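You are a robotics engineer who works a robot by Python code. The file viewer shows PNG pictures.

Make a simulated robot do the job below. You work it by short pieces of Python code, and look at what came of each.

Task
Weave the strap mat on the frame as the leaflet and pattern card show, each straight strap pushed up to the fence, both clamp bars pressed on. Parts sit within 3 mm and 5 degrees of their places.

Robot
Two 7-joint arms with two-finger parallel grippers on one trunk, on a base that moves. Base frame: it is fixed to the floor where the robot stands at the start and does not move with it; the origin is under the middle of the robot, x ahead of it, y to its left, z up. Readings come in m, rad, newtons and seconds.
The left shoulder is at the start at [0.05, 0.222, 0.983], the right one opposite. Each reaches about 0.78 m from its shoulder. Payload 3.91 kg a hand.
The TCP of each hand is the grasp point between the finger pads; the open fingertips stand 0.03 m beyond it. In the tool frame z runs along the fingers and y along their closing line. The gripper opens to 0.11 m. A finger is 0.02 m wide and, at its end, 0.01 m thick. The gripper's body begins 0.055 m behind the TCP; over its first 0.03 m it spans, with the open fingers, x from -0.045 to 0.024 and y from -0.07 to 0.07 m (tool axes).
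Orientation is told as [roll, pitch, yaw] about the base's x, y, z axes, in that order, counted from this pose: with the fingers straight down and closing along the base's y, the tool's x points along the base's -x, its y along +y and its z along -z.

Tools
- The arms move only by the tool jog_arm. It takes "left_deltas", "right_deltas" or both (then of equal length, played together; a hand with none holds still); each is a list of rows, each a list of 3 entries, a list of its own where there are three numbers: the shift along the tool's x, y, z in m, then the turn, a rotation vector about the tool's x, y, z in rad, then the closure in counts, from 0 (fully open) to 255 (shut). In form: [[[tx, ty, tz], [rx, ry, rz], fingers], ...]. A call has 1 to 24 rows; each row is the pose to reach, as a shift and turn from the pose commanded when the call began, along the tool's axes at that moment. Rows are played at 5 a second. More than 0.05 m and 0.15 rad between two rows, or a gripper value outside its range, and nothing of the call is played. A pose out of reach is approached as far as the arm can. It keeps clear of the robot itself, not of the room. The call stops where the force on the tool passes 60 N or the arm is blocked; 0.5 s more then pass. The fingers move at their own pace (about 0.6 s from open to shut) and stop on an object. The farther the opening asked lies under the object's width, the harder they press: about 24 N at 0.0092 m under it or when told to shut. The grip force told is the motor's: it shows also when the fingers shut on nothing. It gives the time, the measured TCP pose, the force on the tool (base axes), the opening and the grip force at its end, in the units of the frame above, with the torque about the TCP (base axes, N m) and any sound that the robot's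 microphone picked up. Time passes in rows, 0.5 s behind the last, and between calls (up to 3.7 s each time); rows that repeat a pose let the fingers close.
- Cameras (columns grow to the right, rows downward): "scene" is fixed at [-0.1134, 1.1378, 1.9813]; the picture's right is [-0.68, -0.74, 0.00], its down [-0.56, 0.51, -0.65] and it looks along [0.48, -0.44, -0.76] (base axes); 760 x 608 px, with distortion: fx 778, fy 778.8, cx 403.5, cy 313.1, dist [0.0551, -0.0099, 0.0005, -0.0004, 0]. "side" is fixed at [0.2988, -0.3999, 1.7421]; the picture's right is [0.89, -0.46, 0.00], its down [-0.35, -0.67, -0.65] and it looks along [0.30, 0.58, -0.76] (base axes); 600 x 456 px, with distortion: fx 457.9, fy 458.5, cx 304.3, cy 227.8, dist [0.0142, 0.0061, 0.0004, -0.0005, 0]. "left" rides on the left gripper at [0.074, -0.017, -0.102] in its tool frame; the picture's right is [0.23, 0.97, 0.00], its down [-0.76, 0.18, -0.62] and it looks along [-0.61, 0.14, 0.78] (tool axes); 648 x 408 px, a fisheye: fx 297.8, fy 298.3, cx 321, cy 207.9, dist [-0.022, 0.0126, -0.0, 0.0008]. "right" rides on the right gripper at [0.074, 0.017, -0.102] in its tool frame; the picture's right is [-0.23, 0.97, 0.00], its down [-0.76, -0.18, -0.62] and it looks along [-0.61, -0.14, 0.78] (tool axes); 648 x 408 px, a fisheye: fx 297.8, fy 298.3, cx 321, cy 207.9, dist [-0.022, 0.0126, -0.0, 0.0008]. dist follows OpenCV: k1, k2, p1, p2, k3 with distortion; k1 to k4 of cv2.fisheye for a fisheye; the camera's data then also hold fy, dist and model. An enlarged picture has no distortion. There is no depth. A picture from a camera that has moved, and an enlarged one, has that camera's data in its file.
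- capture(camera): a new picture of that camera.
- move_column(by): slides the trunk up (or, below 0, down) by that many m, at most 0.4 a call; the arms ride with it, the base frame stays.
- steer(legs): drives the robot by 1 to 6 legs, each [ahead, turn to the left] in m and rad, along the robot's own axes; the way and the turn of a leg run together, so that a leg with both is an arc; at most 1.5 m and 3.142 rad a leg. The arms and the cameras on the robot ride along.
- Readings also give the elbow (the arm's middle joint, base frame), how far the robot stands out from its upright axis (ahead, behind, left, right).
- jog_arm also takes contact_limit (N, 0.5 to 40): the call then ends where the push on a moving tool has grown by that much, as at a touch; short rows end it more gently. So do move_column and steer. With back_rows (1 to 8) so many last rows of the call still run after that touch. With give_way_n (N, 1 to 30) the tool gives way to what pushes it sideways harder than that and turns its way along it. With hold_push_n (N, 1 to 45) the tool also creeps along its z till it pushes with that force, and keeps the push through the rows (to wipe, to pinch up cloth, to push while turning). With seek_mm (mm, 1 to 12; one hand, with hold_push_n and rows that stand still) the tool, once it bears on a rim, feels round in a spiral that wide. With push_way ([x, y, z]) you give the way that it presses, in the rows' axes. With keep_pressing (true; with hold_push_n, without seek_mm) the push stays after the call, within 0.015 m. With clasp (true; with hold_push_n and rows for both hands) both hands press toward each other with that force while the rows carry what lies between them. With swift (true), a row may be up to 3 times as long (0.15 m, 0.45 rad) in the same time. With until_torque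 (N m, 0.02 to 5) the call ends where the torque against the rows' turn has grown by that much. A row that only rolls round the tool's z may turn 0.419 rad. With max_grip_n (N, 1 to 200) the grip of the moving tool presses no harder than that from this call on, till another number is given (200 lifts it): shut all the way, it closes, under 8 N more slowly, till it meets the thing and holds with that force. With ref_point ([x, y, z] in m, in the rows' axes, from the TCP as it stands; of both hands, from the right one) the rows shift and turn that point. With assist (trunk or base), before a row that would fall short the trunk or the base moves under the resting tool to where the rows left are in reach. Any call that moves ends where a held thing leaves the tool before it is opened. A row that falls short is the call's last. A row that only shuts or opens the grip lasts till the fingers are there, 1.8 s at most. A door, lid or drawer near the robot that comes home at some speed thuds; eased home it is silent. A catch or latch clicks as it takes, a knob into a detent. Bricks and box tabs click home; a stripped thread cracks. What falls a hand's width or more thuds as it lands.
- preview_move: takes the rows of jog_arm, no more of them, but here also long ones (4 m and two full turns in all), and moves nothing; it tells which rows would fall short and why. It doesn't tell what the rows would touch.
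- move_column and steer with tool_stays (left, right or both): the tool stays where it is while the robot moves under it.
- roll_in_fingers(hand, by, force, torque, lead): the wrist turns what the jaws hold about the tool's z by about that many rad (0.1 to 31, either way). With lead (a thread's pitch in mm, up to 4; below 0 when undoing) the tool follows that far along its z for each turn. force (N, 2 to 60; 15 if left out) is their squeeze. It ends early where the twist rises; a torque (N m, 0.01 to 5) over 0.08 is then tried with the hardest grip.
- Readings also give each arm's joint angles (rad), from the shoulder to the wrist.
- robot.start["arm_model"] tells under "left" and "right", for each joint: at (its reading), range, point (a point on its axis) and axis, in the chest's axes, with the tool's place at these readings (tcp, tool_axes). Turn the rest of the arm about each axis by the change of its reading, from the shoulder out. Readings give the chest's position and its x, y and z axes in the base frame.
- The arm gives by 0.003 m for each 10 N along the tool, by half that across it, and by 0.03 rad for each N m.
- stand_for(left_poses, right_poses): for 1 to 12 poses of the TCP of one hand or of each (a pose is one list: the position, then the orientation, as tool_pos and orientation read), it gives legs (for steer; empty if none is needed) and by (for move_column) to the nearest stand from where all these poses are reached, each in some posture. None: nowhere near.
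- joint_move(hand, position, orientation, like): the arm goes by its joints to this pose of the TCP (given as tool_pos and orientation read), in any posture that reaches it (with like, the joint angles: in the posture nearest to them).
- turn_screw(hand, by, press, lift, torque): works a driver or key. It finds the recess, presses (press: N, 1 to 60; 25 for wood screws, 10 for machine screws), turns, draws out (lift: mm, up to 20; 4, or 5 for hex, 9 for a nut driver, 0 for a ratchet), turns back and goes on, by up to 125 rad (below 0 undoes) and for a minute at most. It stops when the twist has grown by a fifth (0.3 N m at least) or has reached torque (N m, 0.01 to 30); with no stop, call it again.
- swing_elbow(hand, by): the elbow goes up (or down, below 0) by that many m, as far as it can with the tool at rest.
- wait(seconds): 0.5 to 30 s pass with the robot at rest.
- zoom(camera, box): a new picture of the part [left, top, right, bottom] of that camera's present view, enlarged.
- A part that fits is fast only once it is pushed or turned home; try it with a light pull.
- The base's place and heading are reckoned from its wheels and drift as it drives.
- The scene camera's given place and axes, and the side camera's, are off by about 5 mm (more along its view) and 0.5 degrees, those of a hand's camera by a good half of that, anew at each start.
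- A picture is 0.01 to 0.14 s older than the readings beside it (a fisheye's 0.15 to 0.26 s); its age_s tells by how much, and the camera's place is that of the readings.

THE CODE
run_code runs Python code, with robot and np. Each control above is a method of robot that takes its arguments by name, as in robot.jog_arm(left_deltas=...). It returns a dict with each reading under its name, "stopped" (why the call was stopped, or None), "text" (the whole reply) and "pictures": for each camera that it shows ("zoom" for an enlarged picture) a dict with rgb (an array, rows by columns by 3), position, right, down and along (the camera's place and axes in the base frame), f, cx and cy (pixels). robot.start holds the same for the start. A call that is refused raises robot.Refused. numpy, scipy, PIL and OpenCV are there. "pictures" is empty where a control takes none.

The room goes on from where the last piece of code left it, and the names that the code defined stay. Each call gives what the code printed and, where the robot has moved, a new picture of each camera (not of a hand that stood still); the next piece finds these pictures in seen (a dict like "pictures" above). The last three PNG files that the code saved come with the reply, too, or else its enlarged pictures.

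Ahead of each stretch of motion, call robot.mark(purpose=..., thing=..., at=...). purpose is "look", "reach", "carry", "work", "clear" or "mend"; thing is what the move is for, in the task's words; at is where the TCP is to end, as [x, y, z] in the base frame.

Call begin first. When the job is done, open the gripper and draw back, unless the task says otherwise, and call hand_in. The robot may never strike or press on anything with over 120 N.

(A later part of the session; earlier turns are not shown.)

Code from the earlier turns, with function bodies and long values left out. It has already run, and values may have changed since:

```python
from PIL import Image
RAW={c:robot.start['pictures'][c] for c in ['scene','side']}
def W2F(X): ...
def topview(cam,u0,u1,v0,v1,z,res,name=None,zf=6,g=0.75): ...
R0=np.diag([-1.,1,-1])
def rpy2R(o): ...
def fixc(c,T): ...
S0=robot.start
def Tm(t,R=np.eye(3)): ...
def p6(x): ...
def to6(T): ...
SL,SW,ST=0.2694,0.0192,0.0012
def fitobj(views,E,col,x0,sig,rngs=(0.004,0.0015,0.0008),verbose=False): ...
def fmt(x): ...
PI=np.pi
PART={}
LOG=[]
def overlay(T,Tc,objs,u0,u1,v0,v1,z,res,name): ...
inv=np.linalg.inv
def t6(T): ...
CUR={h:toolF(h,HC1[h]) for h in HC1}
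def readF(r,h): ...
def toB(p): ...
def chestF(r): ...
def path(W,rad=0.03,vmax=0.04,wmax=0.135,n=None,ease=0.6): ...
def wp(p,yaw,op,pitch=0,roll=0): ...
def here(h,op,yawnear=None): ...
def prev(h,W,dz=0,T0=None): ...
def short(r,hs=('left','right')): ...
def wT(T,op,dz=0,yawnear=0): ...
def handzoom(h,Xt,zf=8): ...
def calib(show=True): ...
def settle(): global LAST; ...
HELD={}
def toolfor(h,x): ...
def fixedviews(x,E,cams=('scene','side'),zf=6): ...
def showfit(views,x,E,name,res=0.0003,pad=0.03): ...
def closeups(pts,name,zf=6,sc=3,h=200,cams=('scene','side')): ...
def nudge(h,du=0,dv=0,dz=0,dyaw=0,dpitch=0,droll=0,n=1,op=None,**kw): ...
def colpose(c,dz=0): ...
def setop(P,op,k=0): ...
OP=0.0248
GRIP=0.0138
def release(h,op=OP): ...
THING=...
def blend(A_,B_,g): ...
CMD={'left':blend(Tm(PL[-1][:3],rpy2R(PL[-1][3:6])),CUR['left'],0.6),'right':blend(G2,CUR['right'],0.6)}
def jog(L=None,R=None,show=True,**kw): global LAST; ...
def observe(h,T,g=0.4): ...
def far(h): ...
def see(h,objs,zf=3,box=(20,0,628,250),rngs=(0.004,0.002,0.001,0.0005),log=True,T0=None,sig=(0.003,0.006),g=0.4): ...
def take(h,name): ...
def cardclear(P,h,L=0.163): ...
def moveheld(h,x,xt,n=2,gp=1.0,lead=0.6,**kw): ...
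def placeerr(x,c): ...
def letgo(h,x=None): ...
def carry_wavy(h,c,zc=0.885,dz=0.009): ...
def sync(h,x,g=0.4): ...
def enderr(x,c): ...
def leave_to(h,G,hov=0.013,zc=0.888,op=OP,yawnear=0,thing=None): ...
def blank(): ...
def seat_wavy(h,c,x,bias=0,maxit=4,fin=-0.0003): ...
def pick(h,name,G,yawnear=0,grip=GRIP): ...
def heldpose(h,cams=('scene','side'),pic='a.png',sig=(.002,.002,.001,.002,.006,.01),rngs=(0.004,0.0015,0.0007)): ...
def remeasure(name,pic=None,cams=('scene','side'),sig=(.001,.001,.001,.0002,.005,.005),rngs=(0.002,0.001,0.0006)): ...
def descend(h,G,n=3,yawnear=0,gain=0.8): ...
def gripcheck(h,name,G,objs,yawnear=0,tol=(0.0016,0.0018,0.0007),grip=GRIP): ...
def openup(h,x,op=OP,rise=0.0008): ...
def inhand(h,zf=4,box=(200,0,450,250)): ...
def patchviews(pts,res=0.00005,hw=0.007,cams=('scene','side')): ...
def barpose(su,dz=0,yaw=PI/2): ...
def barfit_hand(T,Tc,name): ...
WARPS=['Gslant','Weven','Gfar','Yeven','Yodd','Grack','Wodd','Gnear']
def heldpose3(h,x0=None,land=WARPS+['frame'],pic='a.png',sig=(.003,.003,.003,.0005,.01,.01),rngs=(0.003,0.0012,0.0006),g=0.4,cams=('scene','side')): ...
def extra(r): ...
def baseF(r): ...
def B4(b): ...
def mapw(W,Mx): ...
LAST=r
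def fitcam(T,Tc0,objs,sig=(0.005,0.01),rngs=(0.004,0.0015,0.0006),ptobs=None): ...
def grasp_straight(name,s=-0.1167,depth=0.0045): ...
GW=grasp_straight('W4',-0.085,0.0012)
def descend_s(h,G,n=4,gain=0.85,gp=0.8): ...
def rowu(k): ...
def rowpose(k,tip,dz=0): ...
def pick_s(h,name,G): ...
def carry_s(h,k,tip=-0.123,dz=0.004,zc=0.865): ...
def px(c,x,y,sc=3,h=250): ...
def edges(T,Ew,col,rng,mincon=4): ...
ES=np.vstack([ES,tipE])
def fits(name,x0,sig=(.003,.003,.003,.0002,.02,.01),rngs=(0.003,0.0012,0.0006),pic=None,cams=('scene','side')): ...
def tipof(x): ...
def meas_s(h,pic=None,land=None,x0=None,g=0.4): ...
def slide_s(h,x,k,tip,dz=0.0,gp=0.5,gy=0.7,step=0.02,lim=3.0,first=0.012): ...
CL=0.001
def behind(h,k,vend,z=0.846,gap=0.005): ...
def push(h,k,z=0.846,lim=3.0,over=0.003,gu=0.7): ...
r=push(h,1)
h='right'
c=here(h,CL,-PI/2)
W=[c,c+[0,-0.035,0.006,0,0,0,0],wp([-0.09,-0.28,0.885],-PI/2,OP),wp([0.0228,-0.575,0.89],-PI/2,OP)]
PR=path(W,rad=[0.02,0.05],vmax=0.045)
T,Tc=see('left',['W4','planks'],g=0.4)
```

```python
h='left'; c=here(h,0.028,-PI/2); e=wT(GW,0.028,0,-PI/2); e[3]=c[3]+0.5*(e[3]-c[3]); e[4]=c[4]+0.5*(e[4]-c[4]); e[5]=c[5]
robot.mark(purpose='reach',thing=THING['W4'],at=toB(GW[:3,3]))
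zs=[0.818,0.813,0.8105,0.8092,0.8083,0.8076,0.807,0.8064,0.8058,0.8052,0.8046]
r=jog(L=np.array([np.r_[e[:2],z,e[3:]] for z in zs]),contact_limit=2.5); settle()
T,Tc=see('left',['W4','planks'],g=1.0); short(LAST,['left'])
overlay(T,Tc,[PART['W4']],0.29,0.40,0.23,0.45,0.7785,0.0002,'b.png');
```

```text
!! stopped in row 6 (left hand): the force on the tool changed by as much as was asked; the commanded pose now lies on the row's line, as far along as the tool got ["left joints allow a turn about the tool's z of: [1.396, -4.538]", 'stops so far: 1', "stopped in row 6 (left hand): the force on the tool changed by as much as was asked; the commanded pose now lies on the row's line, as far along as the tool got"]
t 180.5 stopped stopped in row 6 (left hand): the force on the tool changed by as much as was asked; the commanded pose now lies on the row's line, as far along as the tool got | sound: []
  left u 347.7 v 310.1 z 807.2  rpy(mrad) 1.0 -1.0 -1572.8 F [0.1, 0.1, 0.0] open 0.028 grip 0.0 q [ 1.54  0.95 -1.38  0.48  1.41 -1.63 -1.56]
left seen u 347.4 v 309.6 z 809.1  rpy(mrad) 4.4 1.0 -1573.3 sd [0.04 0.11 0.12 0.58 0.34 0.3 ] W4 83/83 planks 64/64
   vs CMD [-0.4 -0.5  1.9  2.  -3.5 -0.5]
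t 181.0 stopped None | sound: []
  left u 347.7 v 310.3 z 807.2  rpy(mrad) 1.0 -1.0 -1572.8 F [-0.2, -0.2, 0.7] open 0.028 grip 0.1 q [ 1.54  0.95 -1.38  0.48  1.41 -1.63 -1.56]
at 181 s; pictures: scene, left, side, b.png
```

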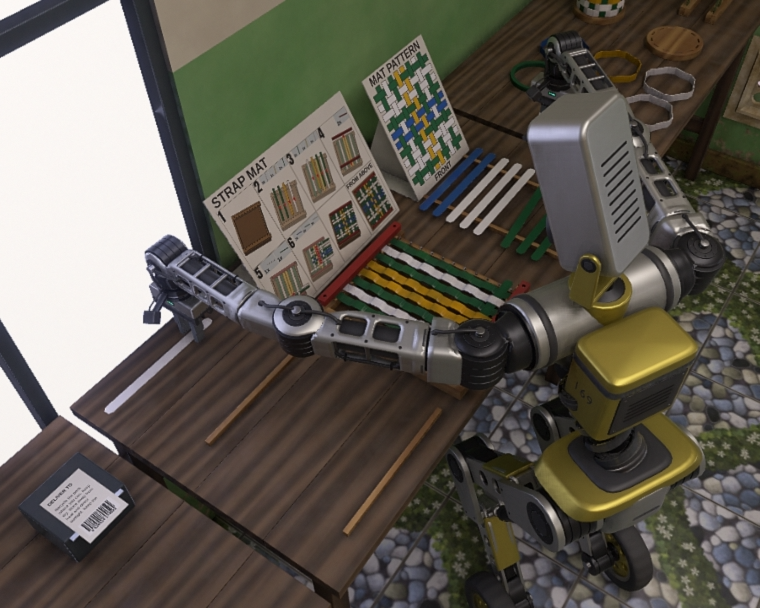

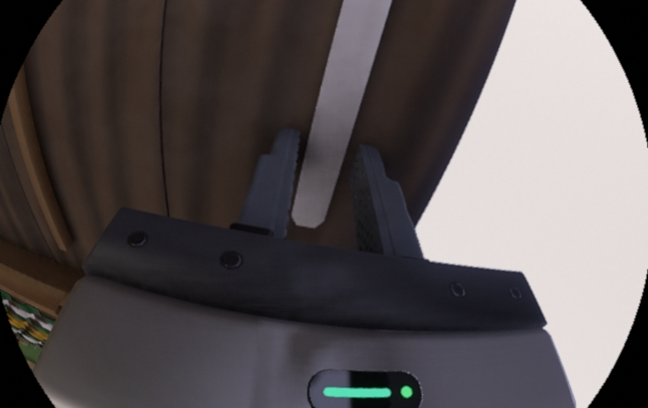

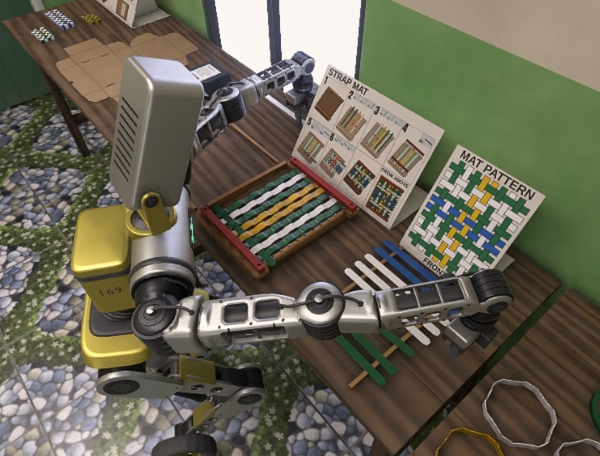

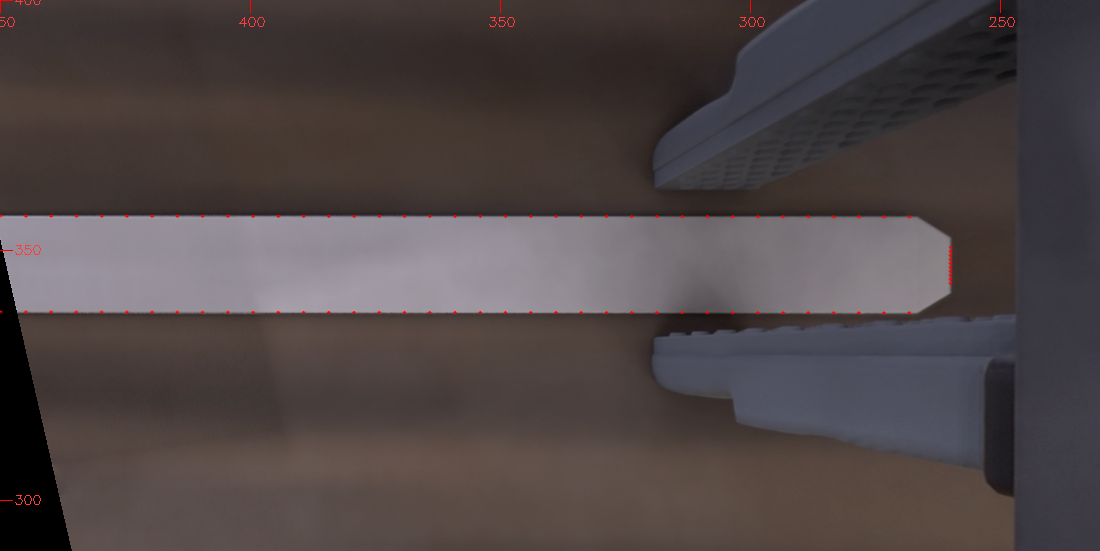

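```python
closeups([[0.333,0.31,0.778]],'a.png',sc=5,h=300)
_=topview('scene',0.315,0.38,0.28,0.34,0.7773,0.0001,'b.png')
_=topview('side',0.315,0.38,0.28,0.34,0.7773,0.0001,'c.png')
```

```text
at 181 s; pictures: a.png, b.png, c.png
```

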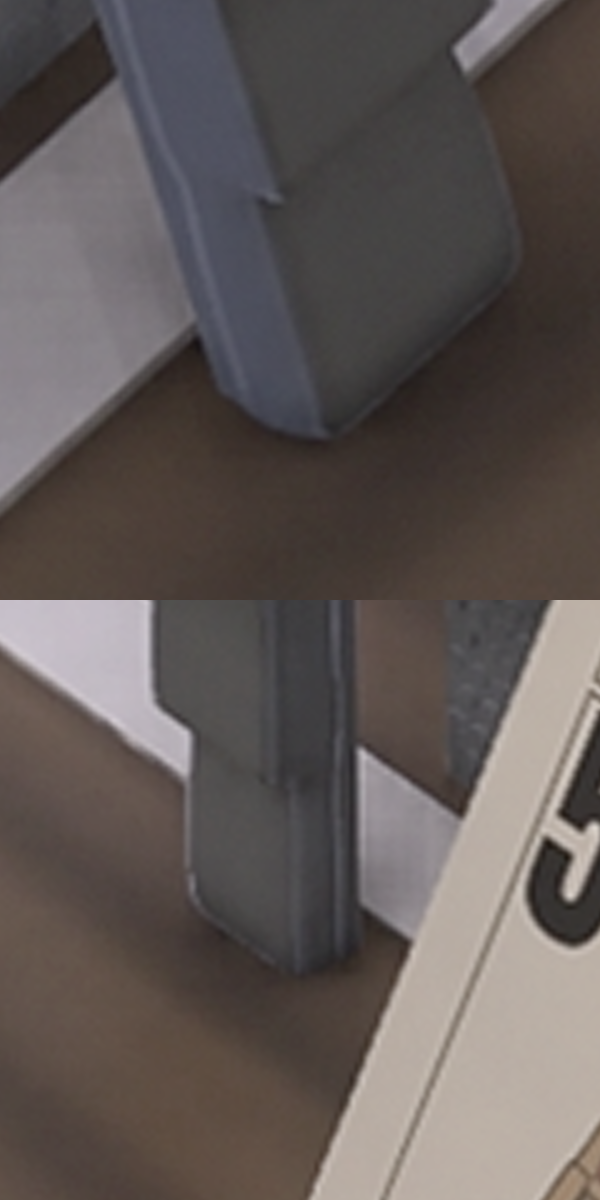

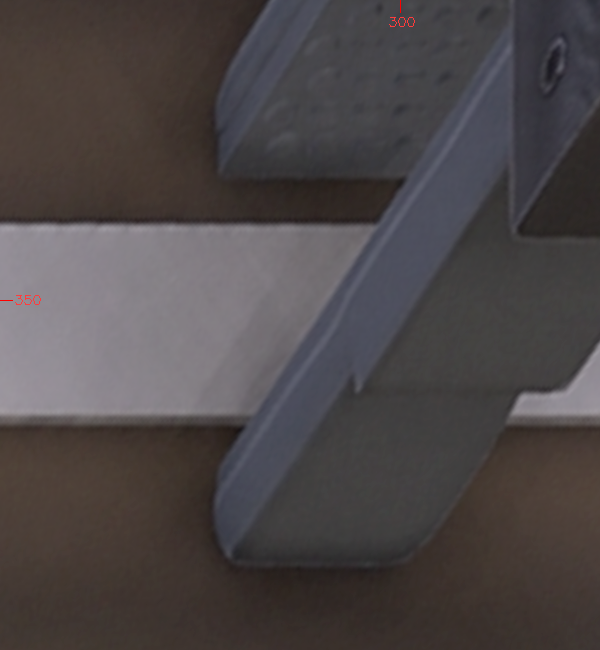

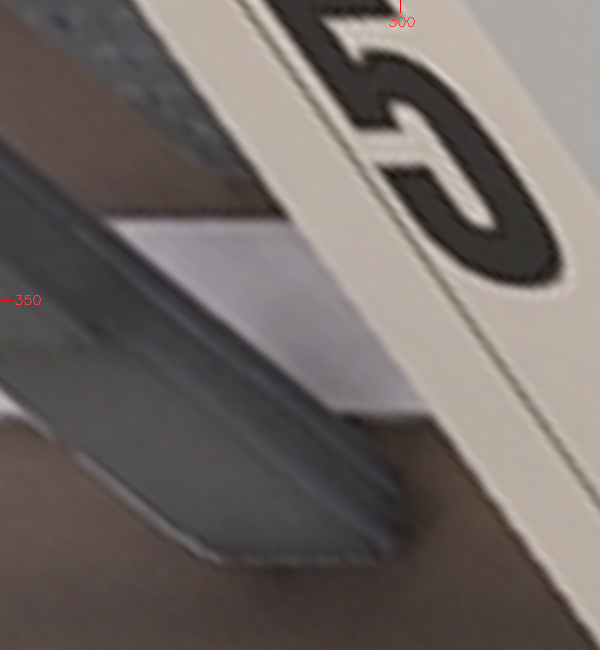

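```python
c=here(h,0.028,-PI/2); c[2]-=0.0009; c2=c.copy(); c2[6]=GRIP
r=jog(L=[c,c2]); settle(); short(LAST,['left'])
T,Tc=see('left',['planks'],g=0.7,sig=(0.0005,0.002))
x=fits('W4',PART['W4']['x'],sig=(.001,.001,.001,.0002,.005,.005),pic='a.png')
overlay(T,Tc,[dict(x=x,E=ES)],0.29,0.40,0.23,0.45,0.7785,0.0002,'b.png');
```

```text
t 181.7 stopped None | sound: []
  left u 348.0 v 309.7 z 807.2  rpy(mrad) 1.0 1.0 -1572.8 F [-0.1, 0.9, 3.0] open 0.0183 grip 10.5 q [ 1.54  0.95 -1.38  0.47  1.41 -1.63 -1.56]
t 182.2 stopped None | sound: []
  left u 348.0 v 309.7 z 807.2  rpy(mrad) 1.0 1.0 -1572.8 F [0.3, 0.9, 1.7] open 0.0183 grip 10.1 q [ 1.54  0.95 -1.38  0.47  1.41 -1.63 -1.56]
left seen u 347.2 v 309.6 z 807.4  rpy(mrad) -0.5 0.7 -1572.5 sd [0.16 0.52 0.68 0.8  1.48 1.29] planks 63/63
   vs CMD [-0.2 -0.  -0.7 -0.3  5.   0.8]
W4 u 347.8 v 394.1 z 778.8  rpy(mrad) -0.0 -1.0 1569.5 [(63, 63, 20, 0.02), (32, 32, 0, 0.02)] tip [347.9 528.8 778.9]
at 182 s; pictures: scene, left, side, a.png, b.png
```

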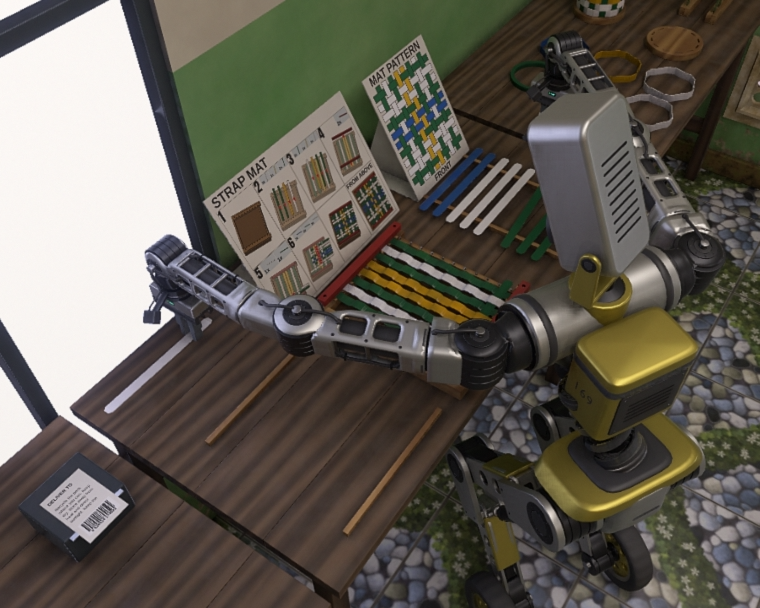

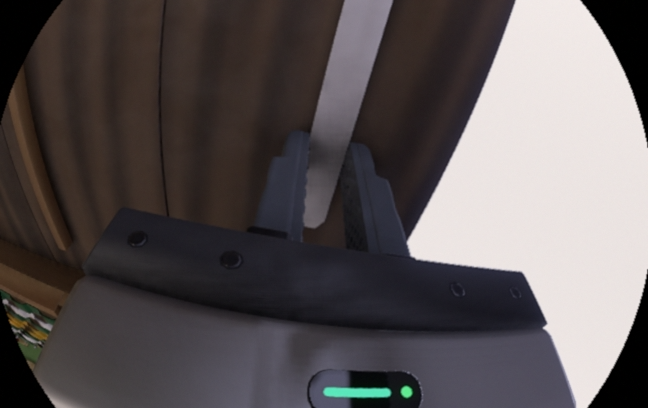

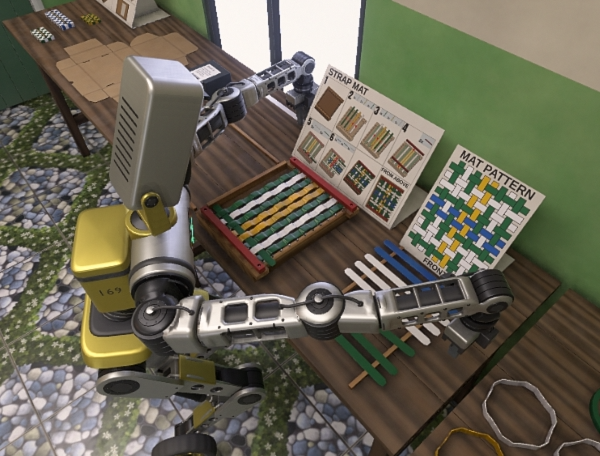

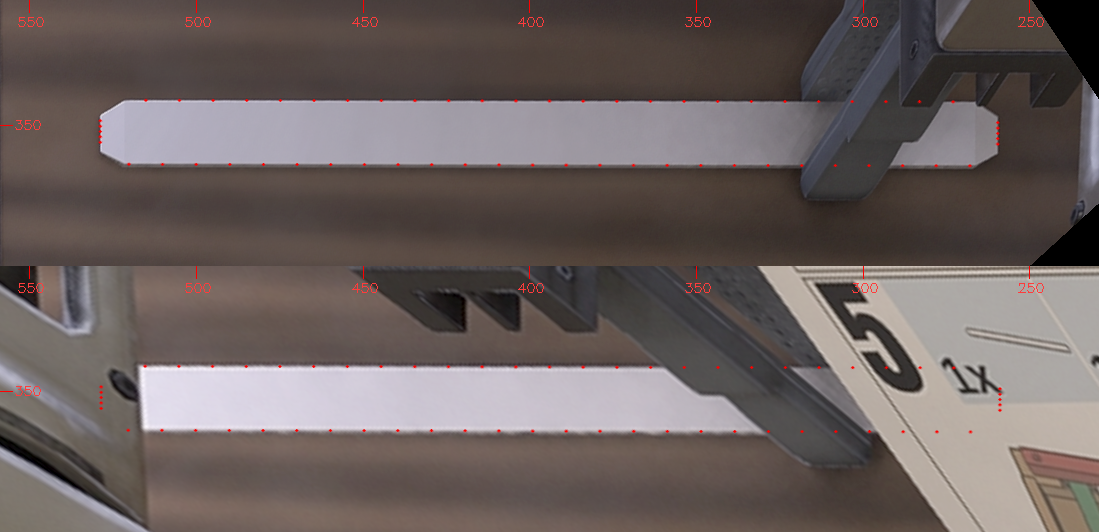

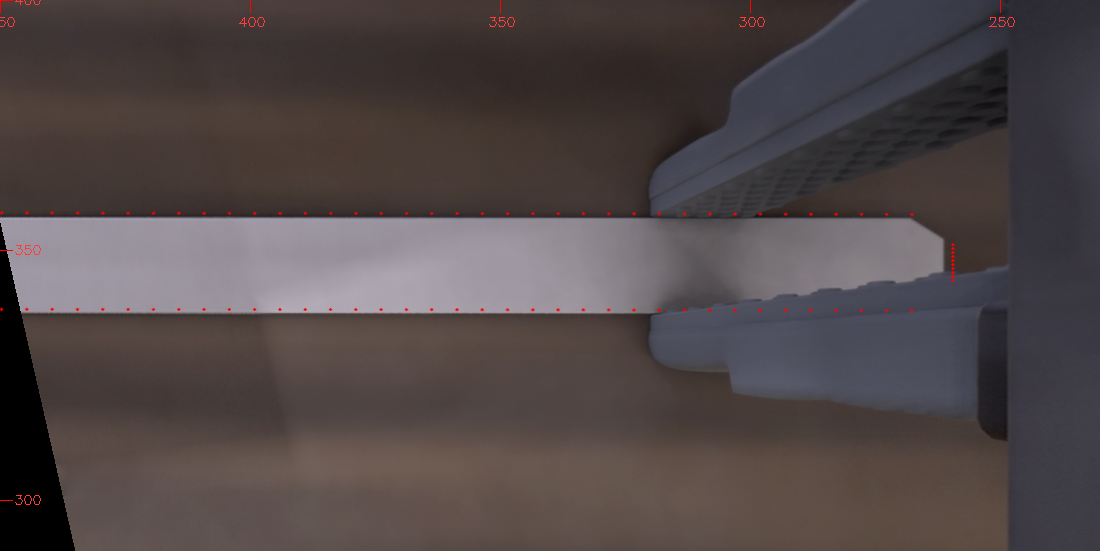

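```python
CUR[h]=Tm([0.3473,0.3096,0.8082],rpy2R([0.003,0.001,-1.573])); CMD[h]=Tm([0,0,-0.0004])@CUR[h]
take(h,'W4')
Th=toolfor(h,rowpose(2,-0.109,0.010)); e=wT(Th,GRIP,0,-PI/2); print(fmt(e[:6]))
c=here(h,GRIP,-PI/2); p1=wp([0.30,0.31,0.845],-PI/2,GRIP)
P1=path([c,c+[0,0,0.02,0,0,0,0],p1],rad=0.012,vmax=0.02)
pre=e.copy(); pre[1]+=0.06; pre[2]=0.885; pre[0]+=0.01
W2_=[p1,wp([0.12,0.30,0.895],-PI/2,GRIP),wp([0.03,0.0,0.895],-PI/2,GRIP),pre,e]
P2=path(W2_,rad=[0.08,0.1,0.04],vmax=0.045); print(len(P1),len(P2))
print(prev(h,np.vstack([P1[-1:],P2[1::2],P2[-1:],[e-[0,0,0.01,0,0,0,0]]])))
robot.mark(purpose='carry',thing=THING['W4'],at=toB(toolfor(h,rowpose(2,0.07))[:3,3]))
jog(L=P1); settle()
x=meas_s(h,'a.png')
print('pred',fmt(to6(CUR[h]@HELD[h][1])))
```

```text
W4 in hand u 84.8 v -0.3 z 29.8  rpy(mrad) -3.0 1.0 3140.5
u -94.3 v -328.5 z 862.3  rpy(mrad) 3.0 1.0 -1571.9
6 21
every row is in reach
t 183.7 stopped None | sound: []
  left u 303.5 v 311.2 z 844.2  rpy(mrad) -1.0 -3.0 -1574.8 F [-0.3, -0.7, -0.8] open 0.0183 grip 10.0 q [ 1.55  1.2  -1.33  0.97  1.44 -1.75 -1.33]
W4 u 302.1 v 394.8 z 814.3  rpy(mrad) 0.0 9.6 1567.3 [(51, 51, 10, 0.02), (60, 60, 20, 0.02)] tip [302.6 529.5 813.1] grip [301.7 278.1 815.5]
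pred u 299.7 v 394.8 z 815.2  rpy(mrad) 3.0 1.0 1571.9
at 184 s; pictures: scene, left, side, a.png
```

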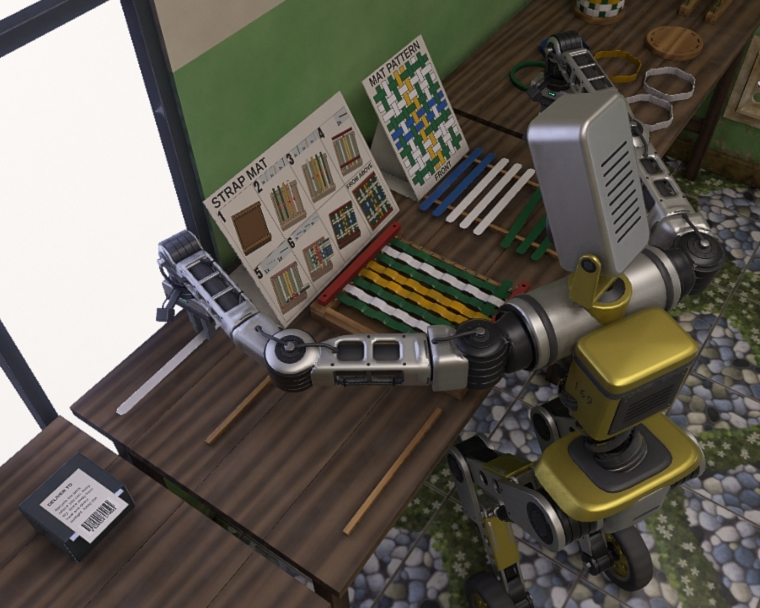

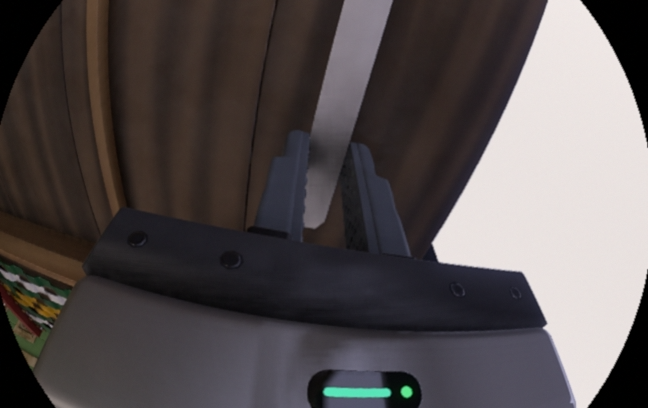

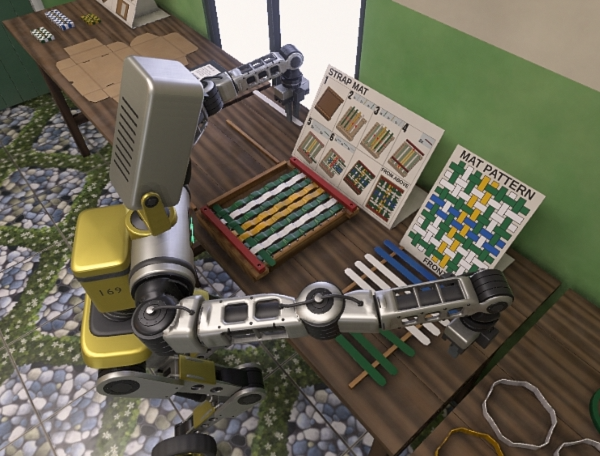

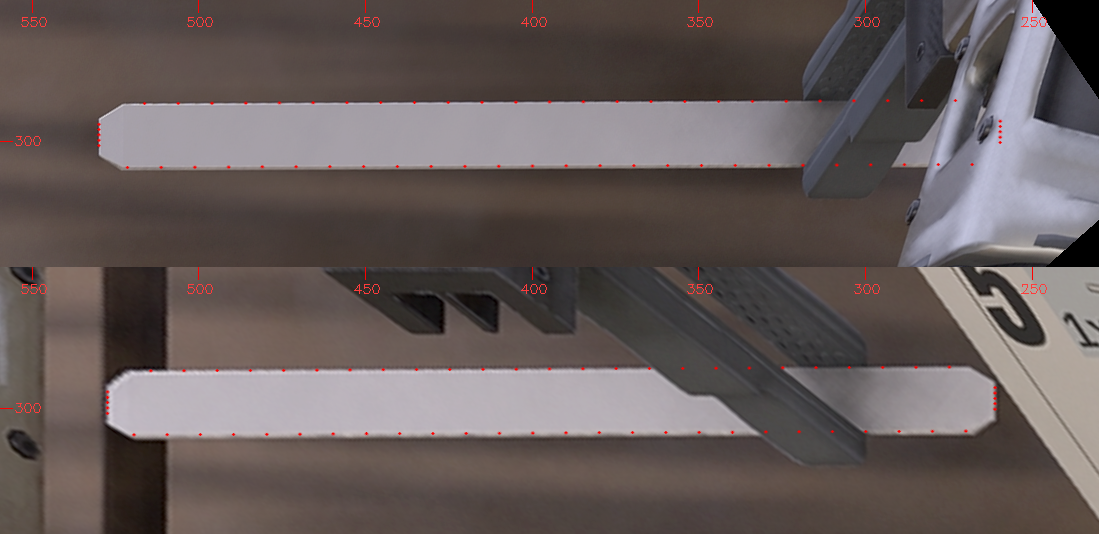

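```python
HELD[h]=('W4',HELD[h][1]@Tm([-0.0848,0,0])@Tm([0,0,0],rpy2R([0,0.005,0]))@Tm([0.0848,0,0]))
Th=toolfor(h,rowpose(2,-0.109,0.009)); e=wT(Th,GRIP,0,-PI/2); print(fmt(e[:6]))
pre=e.copy(); pre[1]+=0.06; pre[2]=0.885; pre[0]+=0.01
P2=path([here(h,GRIP,-PI/2),wp([0.12,0.30,0.895],-PI/2,GRIP),wp([0.03,0.0,0.895],-PI/2,GRIP),pre,e],rad=[0.08,0.1,0.04],vmax=0.04)
print(len(P2),cardclear(P2,h,0.135))
jog(L=P2); settle()
x=meas_s(h,'a.png',['G1','G2','G3','W3','planks'])
closeups([[-0.0945,-0.108,0.828]],'b.png',sc=3,h=250)
```

```text
u -94.3 v -328.3 z 801.9  rpy(mrad) -3138.6 -6.0 -4711.3
47 0.0
!! None ['left hand out of reach, approached as far as the arm can: row 23 (row 23: joint 3, 5, 6 at its end (1 is at the shoulder); short by 0.012 m and 0.157 rad)', "left joints allow a turn about the tool's z of: [1.571, -4.363]", 'stops so far: 1']
t 189.2 stopped None | sound: ['left hand out of reach, approached as far as the arm can: row 23 (row 23: joint 3, 5, 6 at its end (1 is at the shoulder); short by 0.012 m and 0.157 rad)']
  left u -6.4 v -85.5 z 890.7  rpy(mrad) -1007.0 -3.0 -2588.8 F [0.1, 0.5, -0.1] open 0.0183 grip 10.6 q [ 2.15 -0.15 -2.56  1.24  2.85 -2.   -1.39]
left seen u -8.8 v -84.6 z 893.2  rpy(mrad) -1001.0 -10.6 -2595.5 sd [2.65 3.23 3.25 6.02 6.54 3.14] G1 0/0 G2 0/0 G3 0/0 W3 0/0 planks 5/7
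   vs CMD [-2.4  0.9  2.6 -9.   3.3 -6.7]
W4 u -91.1 v -109.4 z 876.7  rpy(mrad) 0.0 -13.9 -2576.4 [(3, 4, 0, 0.09), (2, 12, 0, 1.22), (9, 10, 0, 0.14)] tip [-204.9 -181.6  878.6] grip [  7.4 -46.9 875.1]
   in hand u -83.1 v 3.0 z 27.5  rpy(mrad) -1001.2 -18.0 -7.5
at 190 s; pictures: scene, left, side, b.png
```

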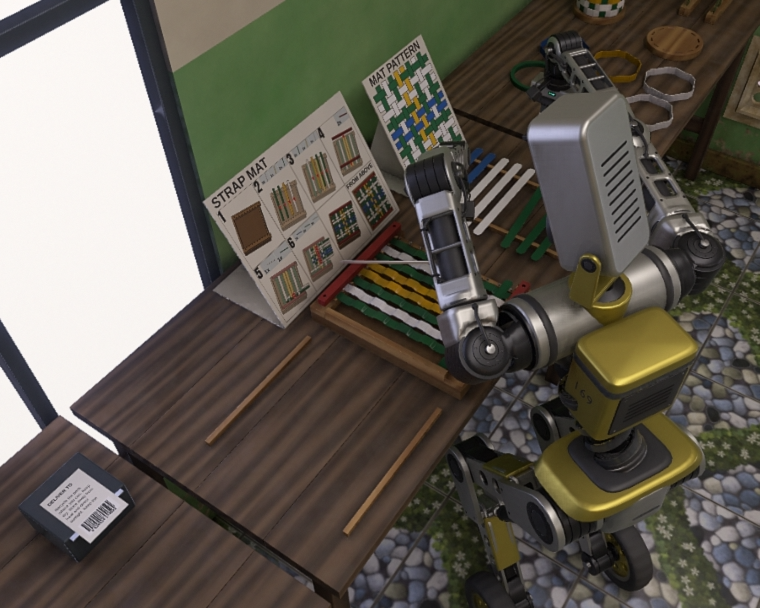

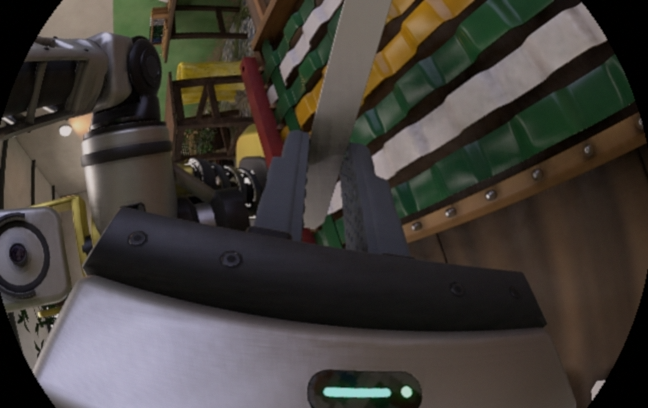

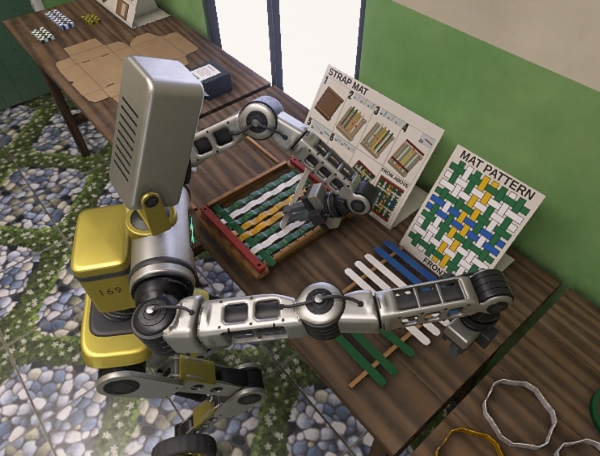

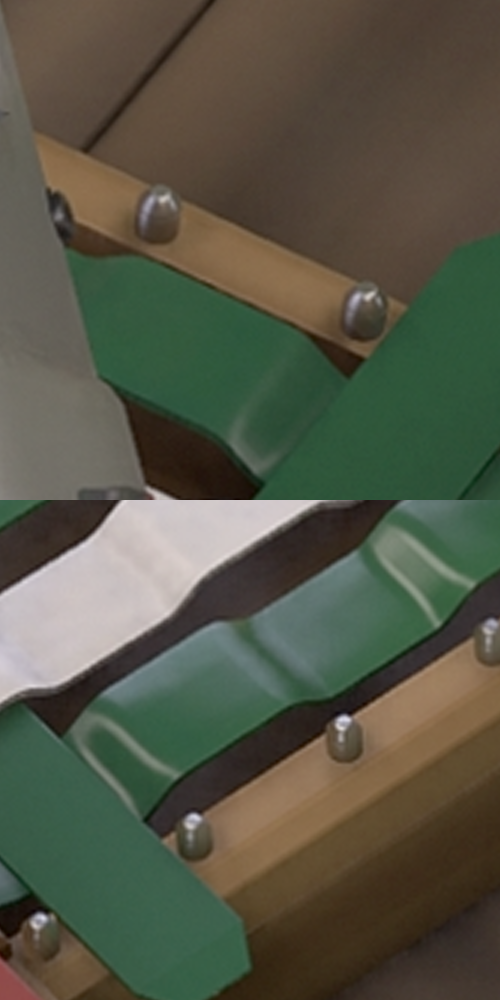

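```python
HELD[h]=('W4',p6([0.0848,-0.0003,0.0298,-0.003,0.001,3.1405])@inv(Tm([0,0,0],R0))@Tm([-0.0848,0,0])@p6([0,0,0,0,0.005,0])@Tm([0.0848,0,0]))
print('in hand',fmt(to6(HELD[h][1]@Tm([0,0,0],R0))))
CUR[h]=readF(LAST,h); CMD[h]=CUR[h].copy(); LOG.pop()
xs=to6(CUR[h]@HELD[h][1]); print('strap',fmt(xs),tipof(xs))
Th=toolfor(h,rowpose(2,-0.109,0.009)); e=wT(Th,GRIP,0,-PI/2); print('target',fmt(e[:6]))
c=here(h,GRIP,-PI/2); print('now',fmt(c[:6]))
for n in ('G4',): fits(n,PART[n]['x'],sig=(.001,.001,.001,.0002,.003,.003))
for n in WARPS+['barR','barL']: 
    o=PART[n]; V_=fixedviews(o['x'],o['E']); xx,st=fitobj(V_,o['E'],o['col'],o['x'],(.001,.001,.001,.0002,.005,.005),rngs=(0.002,0.001,0.0006)); print(n,np.round((xx-o['x'])*1e3,1),st)
a=np.asarray(S0['pictures']['scene']['rgb']); b=np.asarray(robot.capture(camera='scene')['pictures']['scene']['rgb'])
Image.fromarray(np.hstack([a[20:340,190:490],b[20:340,190:490],(np.abs(a.astype(int)-b)[20:340,190:490]*3).clip(0,255).astype(np.uint8)])).resize((1350,480)).save('a.png')
```

```text
in hand u 84.8 v -0.3 z 30.2  rpy(mrad) -3.0 6.0 3140.5
strap u 52.3 v -18.9 z 874.3  rpy(mrad) 1010.0 5.3 558.5 [0.1665 0.0525 0.8736]
target u -94.4 v -328.7 z 861.3  rpy(mrad) 3.0 6.0 -1571.9
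now u -6.3 v -85.3 z 890.5  rpy(mrad) -1007.0 -3.0 -2588.8
G4 u -120.9 v 0.9 z 821.7  rpy(mrad) 0.0 1.8 1573.3 [(28, 28, 10, 0.06), (71, 75, 15, 0.09)] tip [-121.3  135.6  821.5]
Gslant [-0.   0.   0.   0.  -0.3 -0. ] [(36, 36, 0, 0.02), (37, 37, 0, 0.02)]
Weven [-0.  -0.   0.  -0.   0.8 -0. ] [(32, 32, 0, 0.02), (37, 38, 0, 0.02)]
Gfar [-0.   0.3  0.   0.  -0.3 -2.3] [(29, 29, 0, 0.03), (33, 34, 0, 0.03)]
Yeven [-0.   0.1 -0.1 -0.   0.9 -0.1] [(26, 26, 0, 0.02), (31, 31, 0, 0.05)]
Yodd [ 0.6  0.7 -0.   0.  -0.6 -3.5] [(22, 22, 0, 0.03), (23, 23, 1, 0.02)]
Grack [-0.  -0.1 -0.1 -0.  -0.8 -0.8] [(17, 17, 0, 0.02), (15, 16, 0, 0.03)]
Wodd [ 0.   0.7 -0.  -0.  -0.6 -3.6] [(18, 19, 0, 0.02), (22, 23, 0, 0.02)]
Gnear [ 0.   0.7  0.  -0.  -0.6 -1.7] [(16, 16, 0, 0.02), (22, 22, 0, 0.03)]
barR [-0.1  0.6  0.   0.   5.  -1.9] [(27, 31, 10, 0.12), (112, 127, 20, 0.07)]
barL [ 0.1 -0.8 -0.2  0.  -5.5  3.1] [(115, 122, 20, 0.05), (28, 38, 10, 0.08)]
at 190 s; pictures: a.png
```

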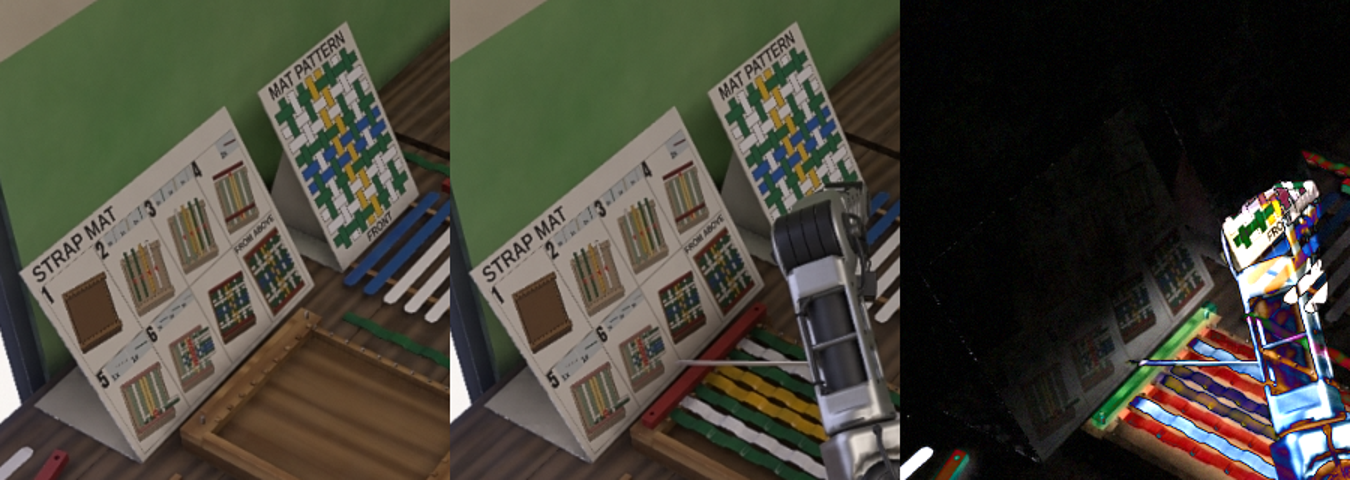

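```python
def sane(P,zmin=0.80,tilt=0.03):
    P=np.array(P); assert P[:,2].min()>zmin and np.abs(P[-1,3:5]).max()<tilt and abs(P[-1,5]+PI/2)<0.15, fmt(P[-1,:6]); return P
pre=e.copy(); pre[1]+=0.05; pre[2]=0.885; pre[0]+=0.008
P3=sane(path([c,wp([-0.03,-0.12,0.897],-PI/2,GRIP),pre,e],rad=[0.03,0.03],vmax=0.035,wmax=0.11)); print(len(P3),cardclear(P3,h,0.135))
print(prev(h,np.vstack([P3,[e-[0,0,0.009,0,0,0,0]]])))
print(np.round(P3[:,:6],3)); blank()
```

```text
21 0.08385772633922359
every row is in reach
[[-0.007 -0.086  0.891 -0.977 -0.003 -2.558]
 [-0.008 -0.088  0.891 -0.922 -0.003 -2.502]
 [-0.01  -0.091  0.891 -0.847 -0.003 -2.427]
 [-0.012 -0.093  0.892 -0.772 -0.002 -2.351]
 [-0.014 -0.096  0.892 -0.697 -0.002 -2.275]
 [-0.015 -0.099  0.893 -0.622 -0.002 -2.2  ]
 [-0.017 -0.101  0.893 -0.547 -0.002 -2.124]
 [-0.019 -0.104  0.894 -0.472 -0.001 -2.048]
 [-0.021 -0.107  0.894 -0.398 -0.001 -1.973]
 [-0.023 -0.11   0.895 -0.323 -0.001 -1.897]
 [-0.025 -0.114  0.895 -0.248 -0.001 -1.821]
 [-0.028 -0.119  0.896 -0.173 -0.    -1.746]
 [-0.031 -0.125  0.896 -0.098  0.    -1.67 ]
 [-0.036 -0.137  0.896 -0.023  0.001 -1.594]
 [-0.047 -0.167  0.893  0.001  0.002 -1.571]
 [-0.058 -0.199  0.891  0.001  0.003 -1.571]
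 [-0.069 -0.231  0.889  0.002  0.004 -1.572]
 [-0.08  -0.262  0.886  0.003  0.005 -1.572]
 [-0.089 -0.294  0.877  0.003  0.006 -1.572]
 [-0.092 -0.316  0.867  0.003  0.006 -1.572]
 [-0.094 -0.329  0.861  0.003  0.006 -1.572]]
at 190 s; pictures: scene, side, a.png
```

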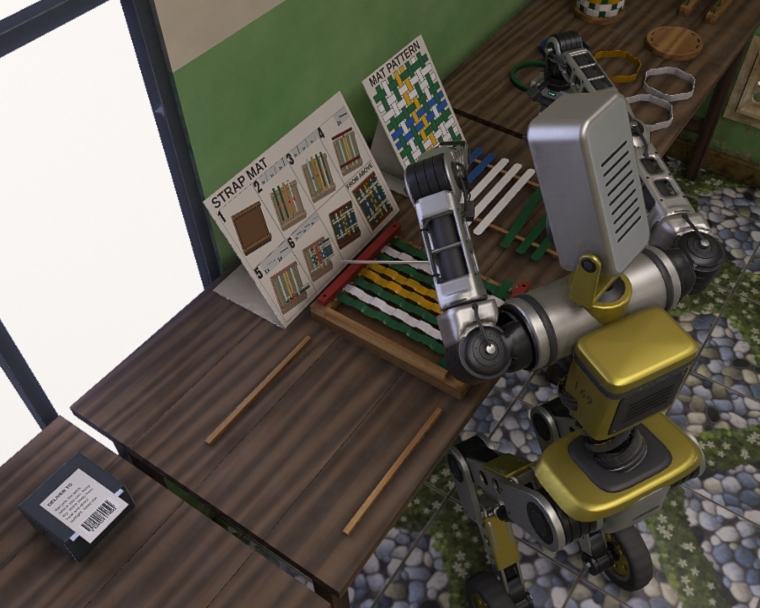

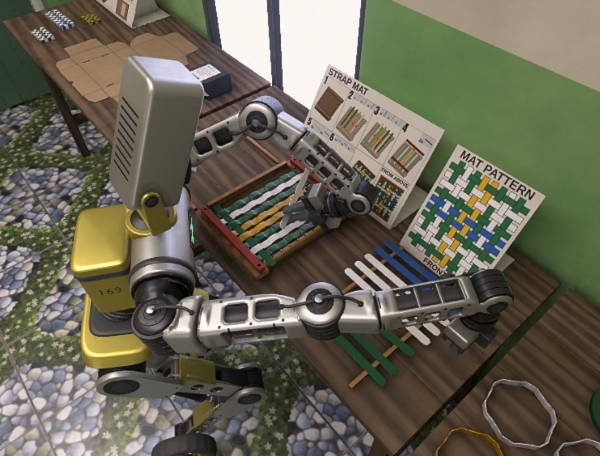

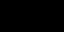

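```python
robot.mark(purpose='mend',thing=THING['W4'],at=toB(e[:3]))
r=jog(L=P3); settle()
x=meas_s(h,'a.png',['G1','G2','G3','W3','planks'])
closeups([[-0.0945,-0.108,0.828]],'b.png',sc=3,h=250)
```

```text
t 194.6 stopped None | sound: []
  left u -93.8 v -327.2 z 860.4  rpy(mrad) -1.0 11.0 -1573.8 F [-0.4, 0.2, -1.0] open 0.0183 grip 10.7 q [ 2.01 -0.37 -1.92  1.02  2.2  -1.4   0.18]
left seen u -94.0 v -327.3 z 860.8  rpy(mrad) -1.5 13.7 -1574.2 sd [0.07 0.16 0.06 0.6  0.36 0.4 ] G1 58/58 G2 30/30 G3 61/61 W3 57/80 planks 39/50
   vs CMD [ 0.4  1.4 -0.6  7.7  4.5 -2.2]
W4 u -94.0 v -240.8 z 828.5  rpy(mrad) -0.2 31.3 1568.1 [(74, 74, 0, 0.09), (35, 35, 10, 0.02), (62, 62, 6, 0.03)] tip [ -93.6 -106.2  824.3] grip [ -94.3 -357.4  832.1]
   in hand u 86.0 v -0.3 z 33.5  rpy(mrad) 1.7 45.0 3140.9
at 195 s; pictures: scene, left, side, a.png, b.png
```

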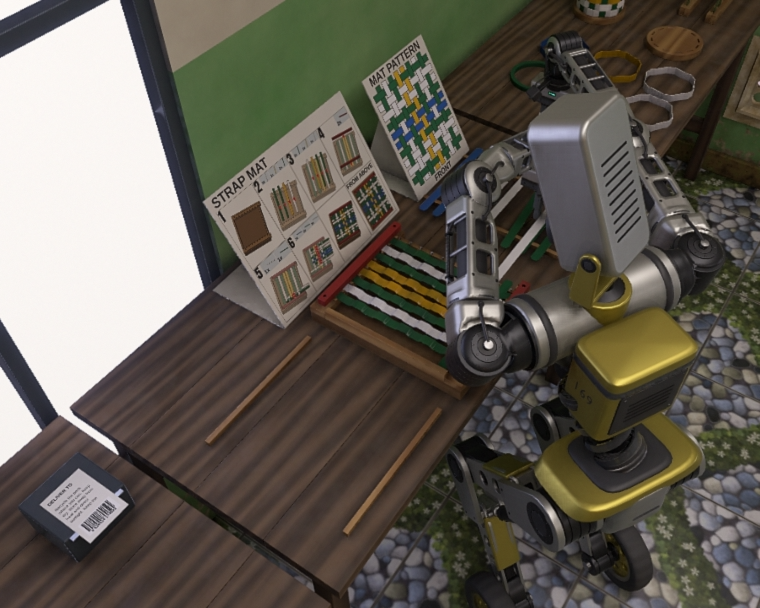

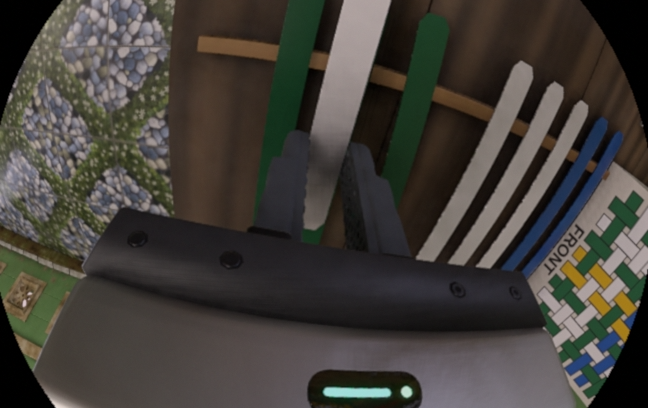

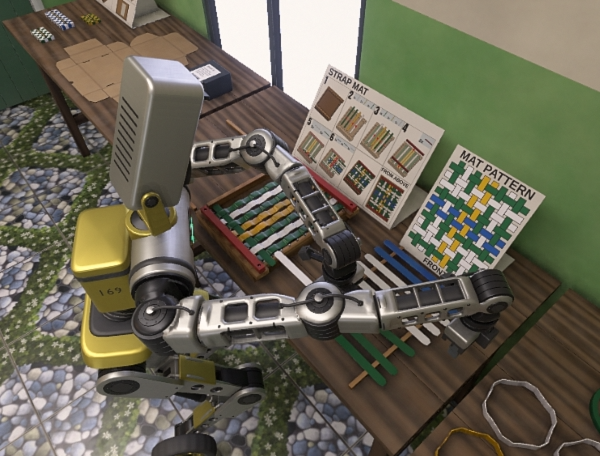

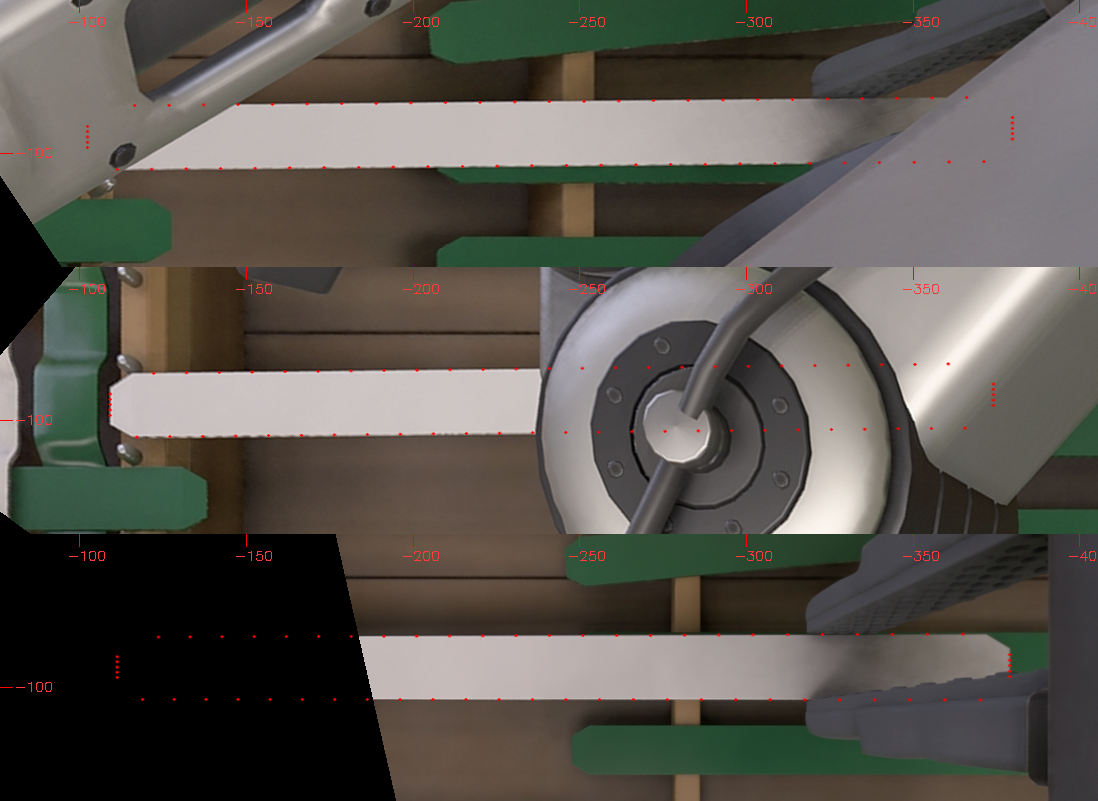

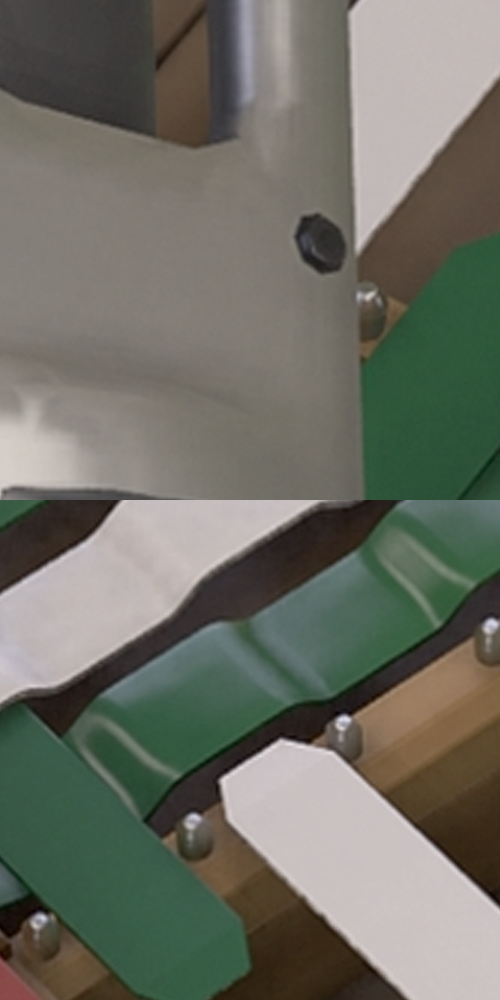

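```python
robot.mark(purpose='carry',thing=THING['W4'],at=toB([-0.0945,-0.149,0.852]))
c=here(h,GRIP,-PI/2); d=np.array([-0.0004,-0.0005,-0.0087,0,0,0,0])
r=jog(L=sane([c+d*f for f in (0.35,0.75,1)]),contact_limit=4); settle()
x0=rowpose(2,-0.107,-0.0003)
x=meas_s(h,'a.png',['G1','G2','G3','W3','planks'],x0=x0)
closeups([[-0.0945,-0.108,0.822]],'b.png',sc=4,h=300,cams=('side',))
```

```text
t 196.0 stopped None | sound: []
  left u -96.5 v -328.9 z 852.0  rpy(mrad) -3.0 13.0 -1573.8 F [0.0, 0.6, -0.9] open 0.0183 grip 10.5 q [ 1.99 -0.38 -1.93  1.02  2.19 -1.38  0.19]
left seen u -95.9 v -327.8 z 851.5  rpy(mrad) 1.4 11.1 -1574.4 sd [0.04 0.11 0.08 0.5  0.28 0.28] G1 58/58 G2 27/28 G3 58/58 W3 19/78 planks 46/53
   vs CMD [-1.3  0.8 -0.9  2.  -0.2 -1.6]
W4 u -95.8 v -241.8 z 821.8  rpy(mrad) -0.1 -1.3 1568.4 [(75, 75, 0, 0.1), (34, 35, 10, 0.02), (62, 62, 6, 0.07)] tip [ -95.5 -107.1  822. ] grip [ -96.1 -358.5  821.7]
   in hand u 85.7 v -0.2 z 30.6  rpy(mrad) -1.3 9.8 3140.4
at 196 s; pictures: scene, left, side, a.png, b.png
```

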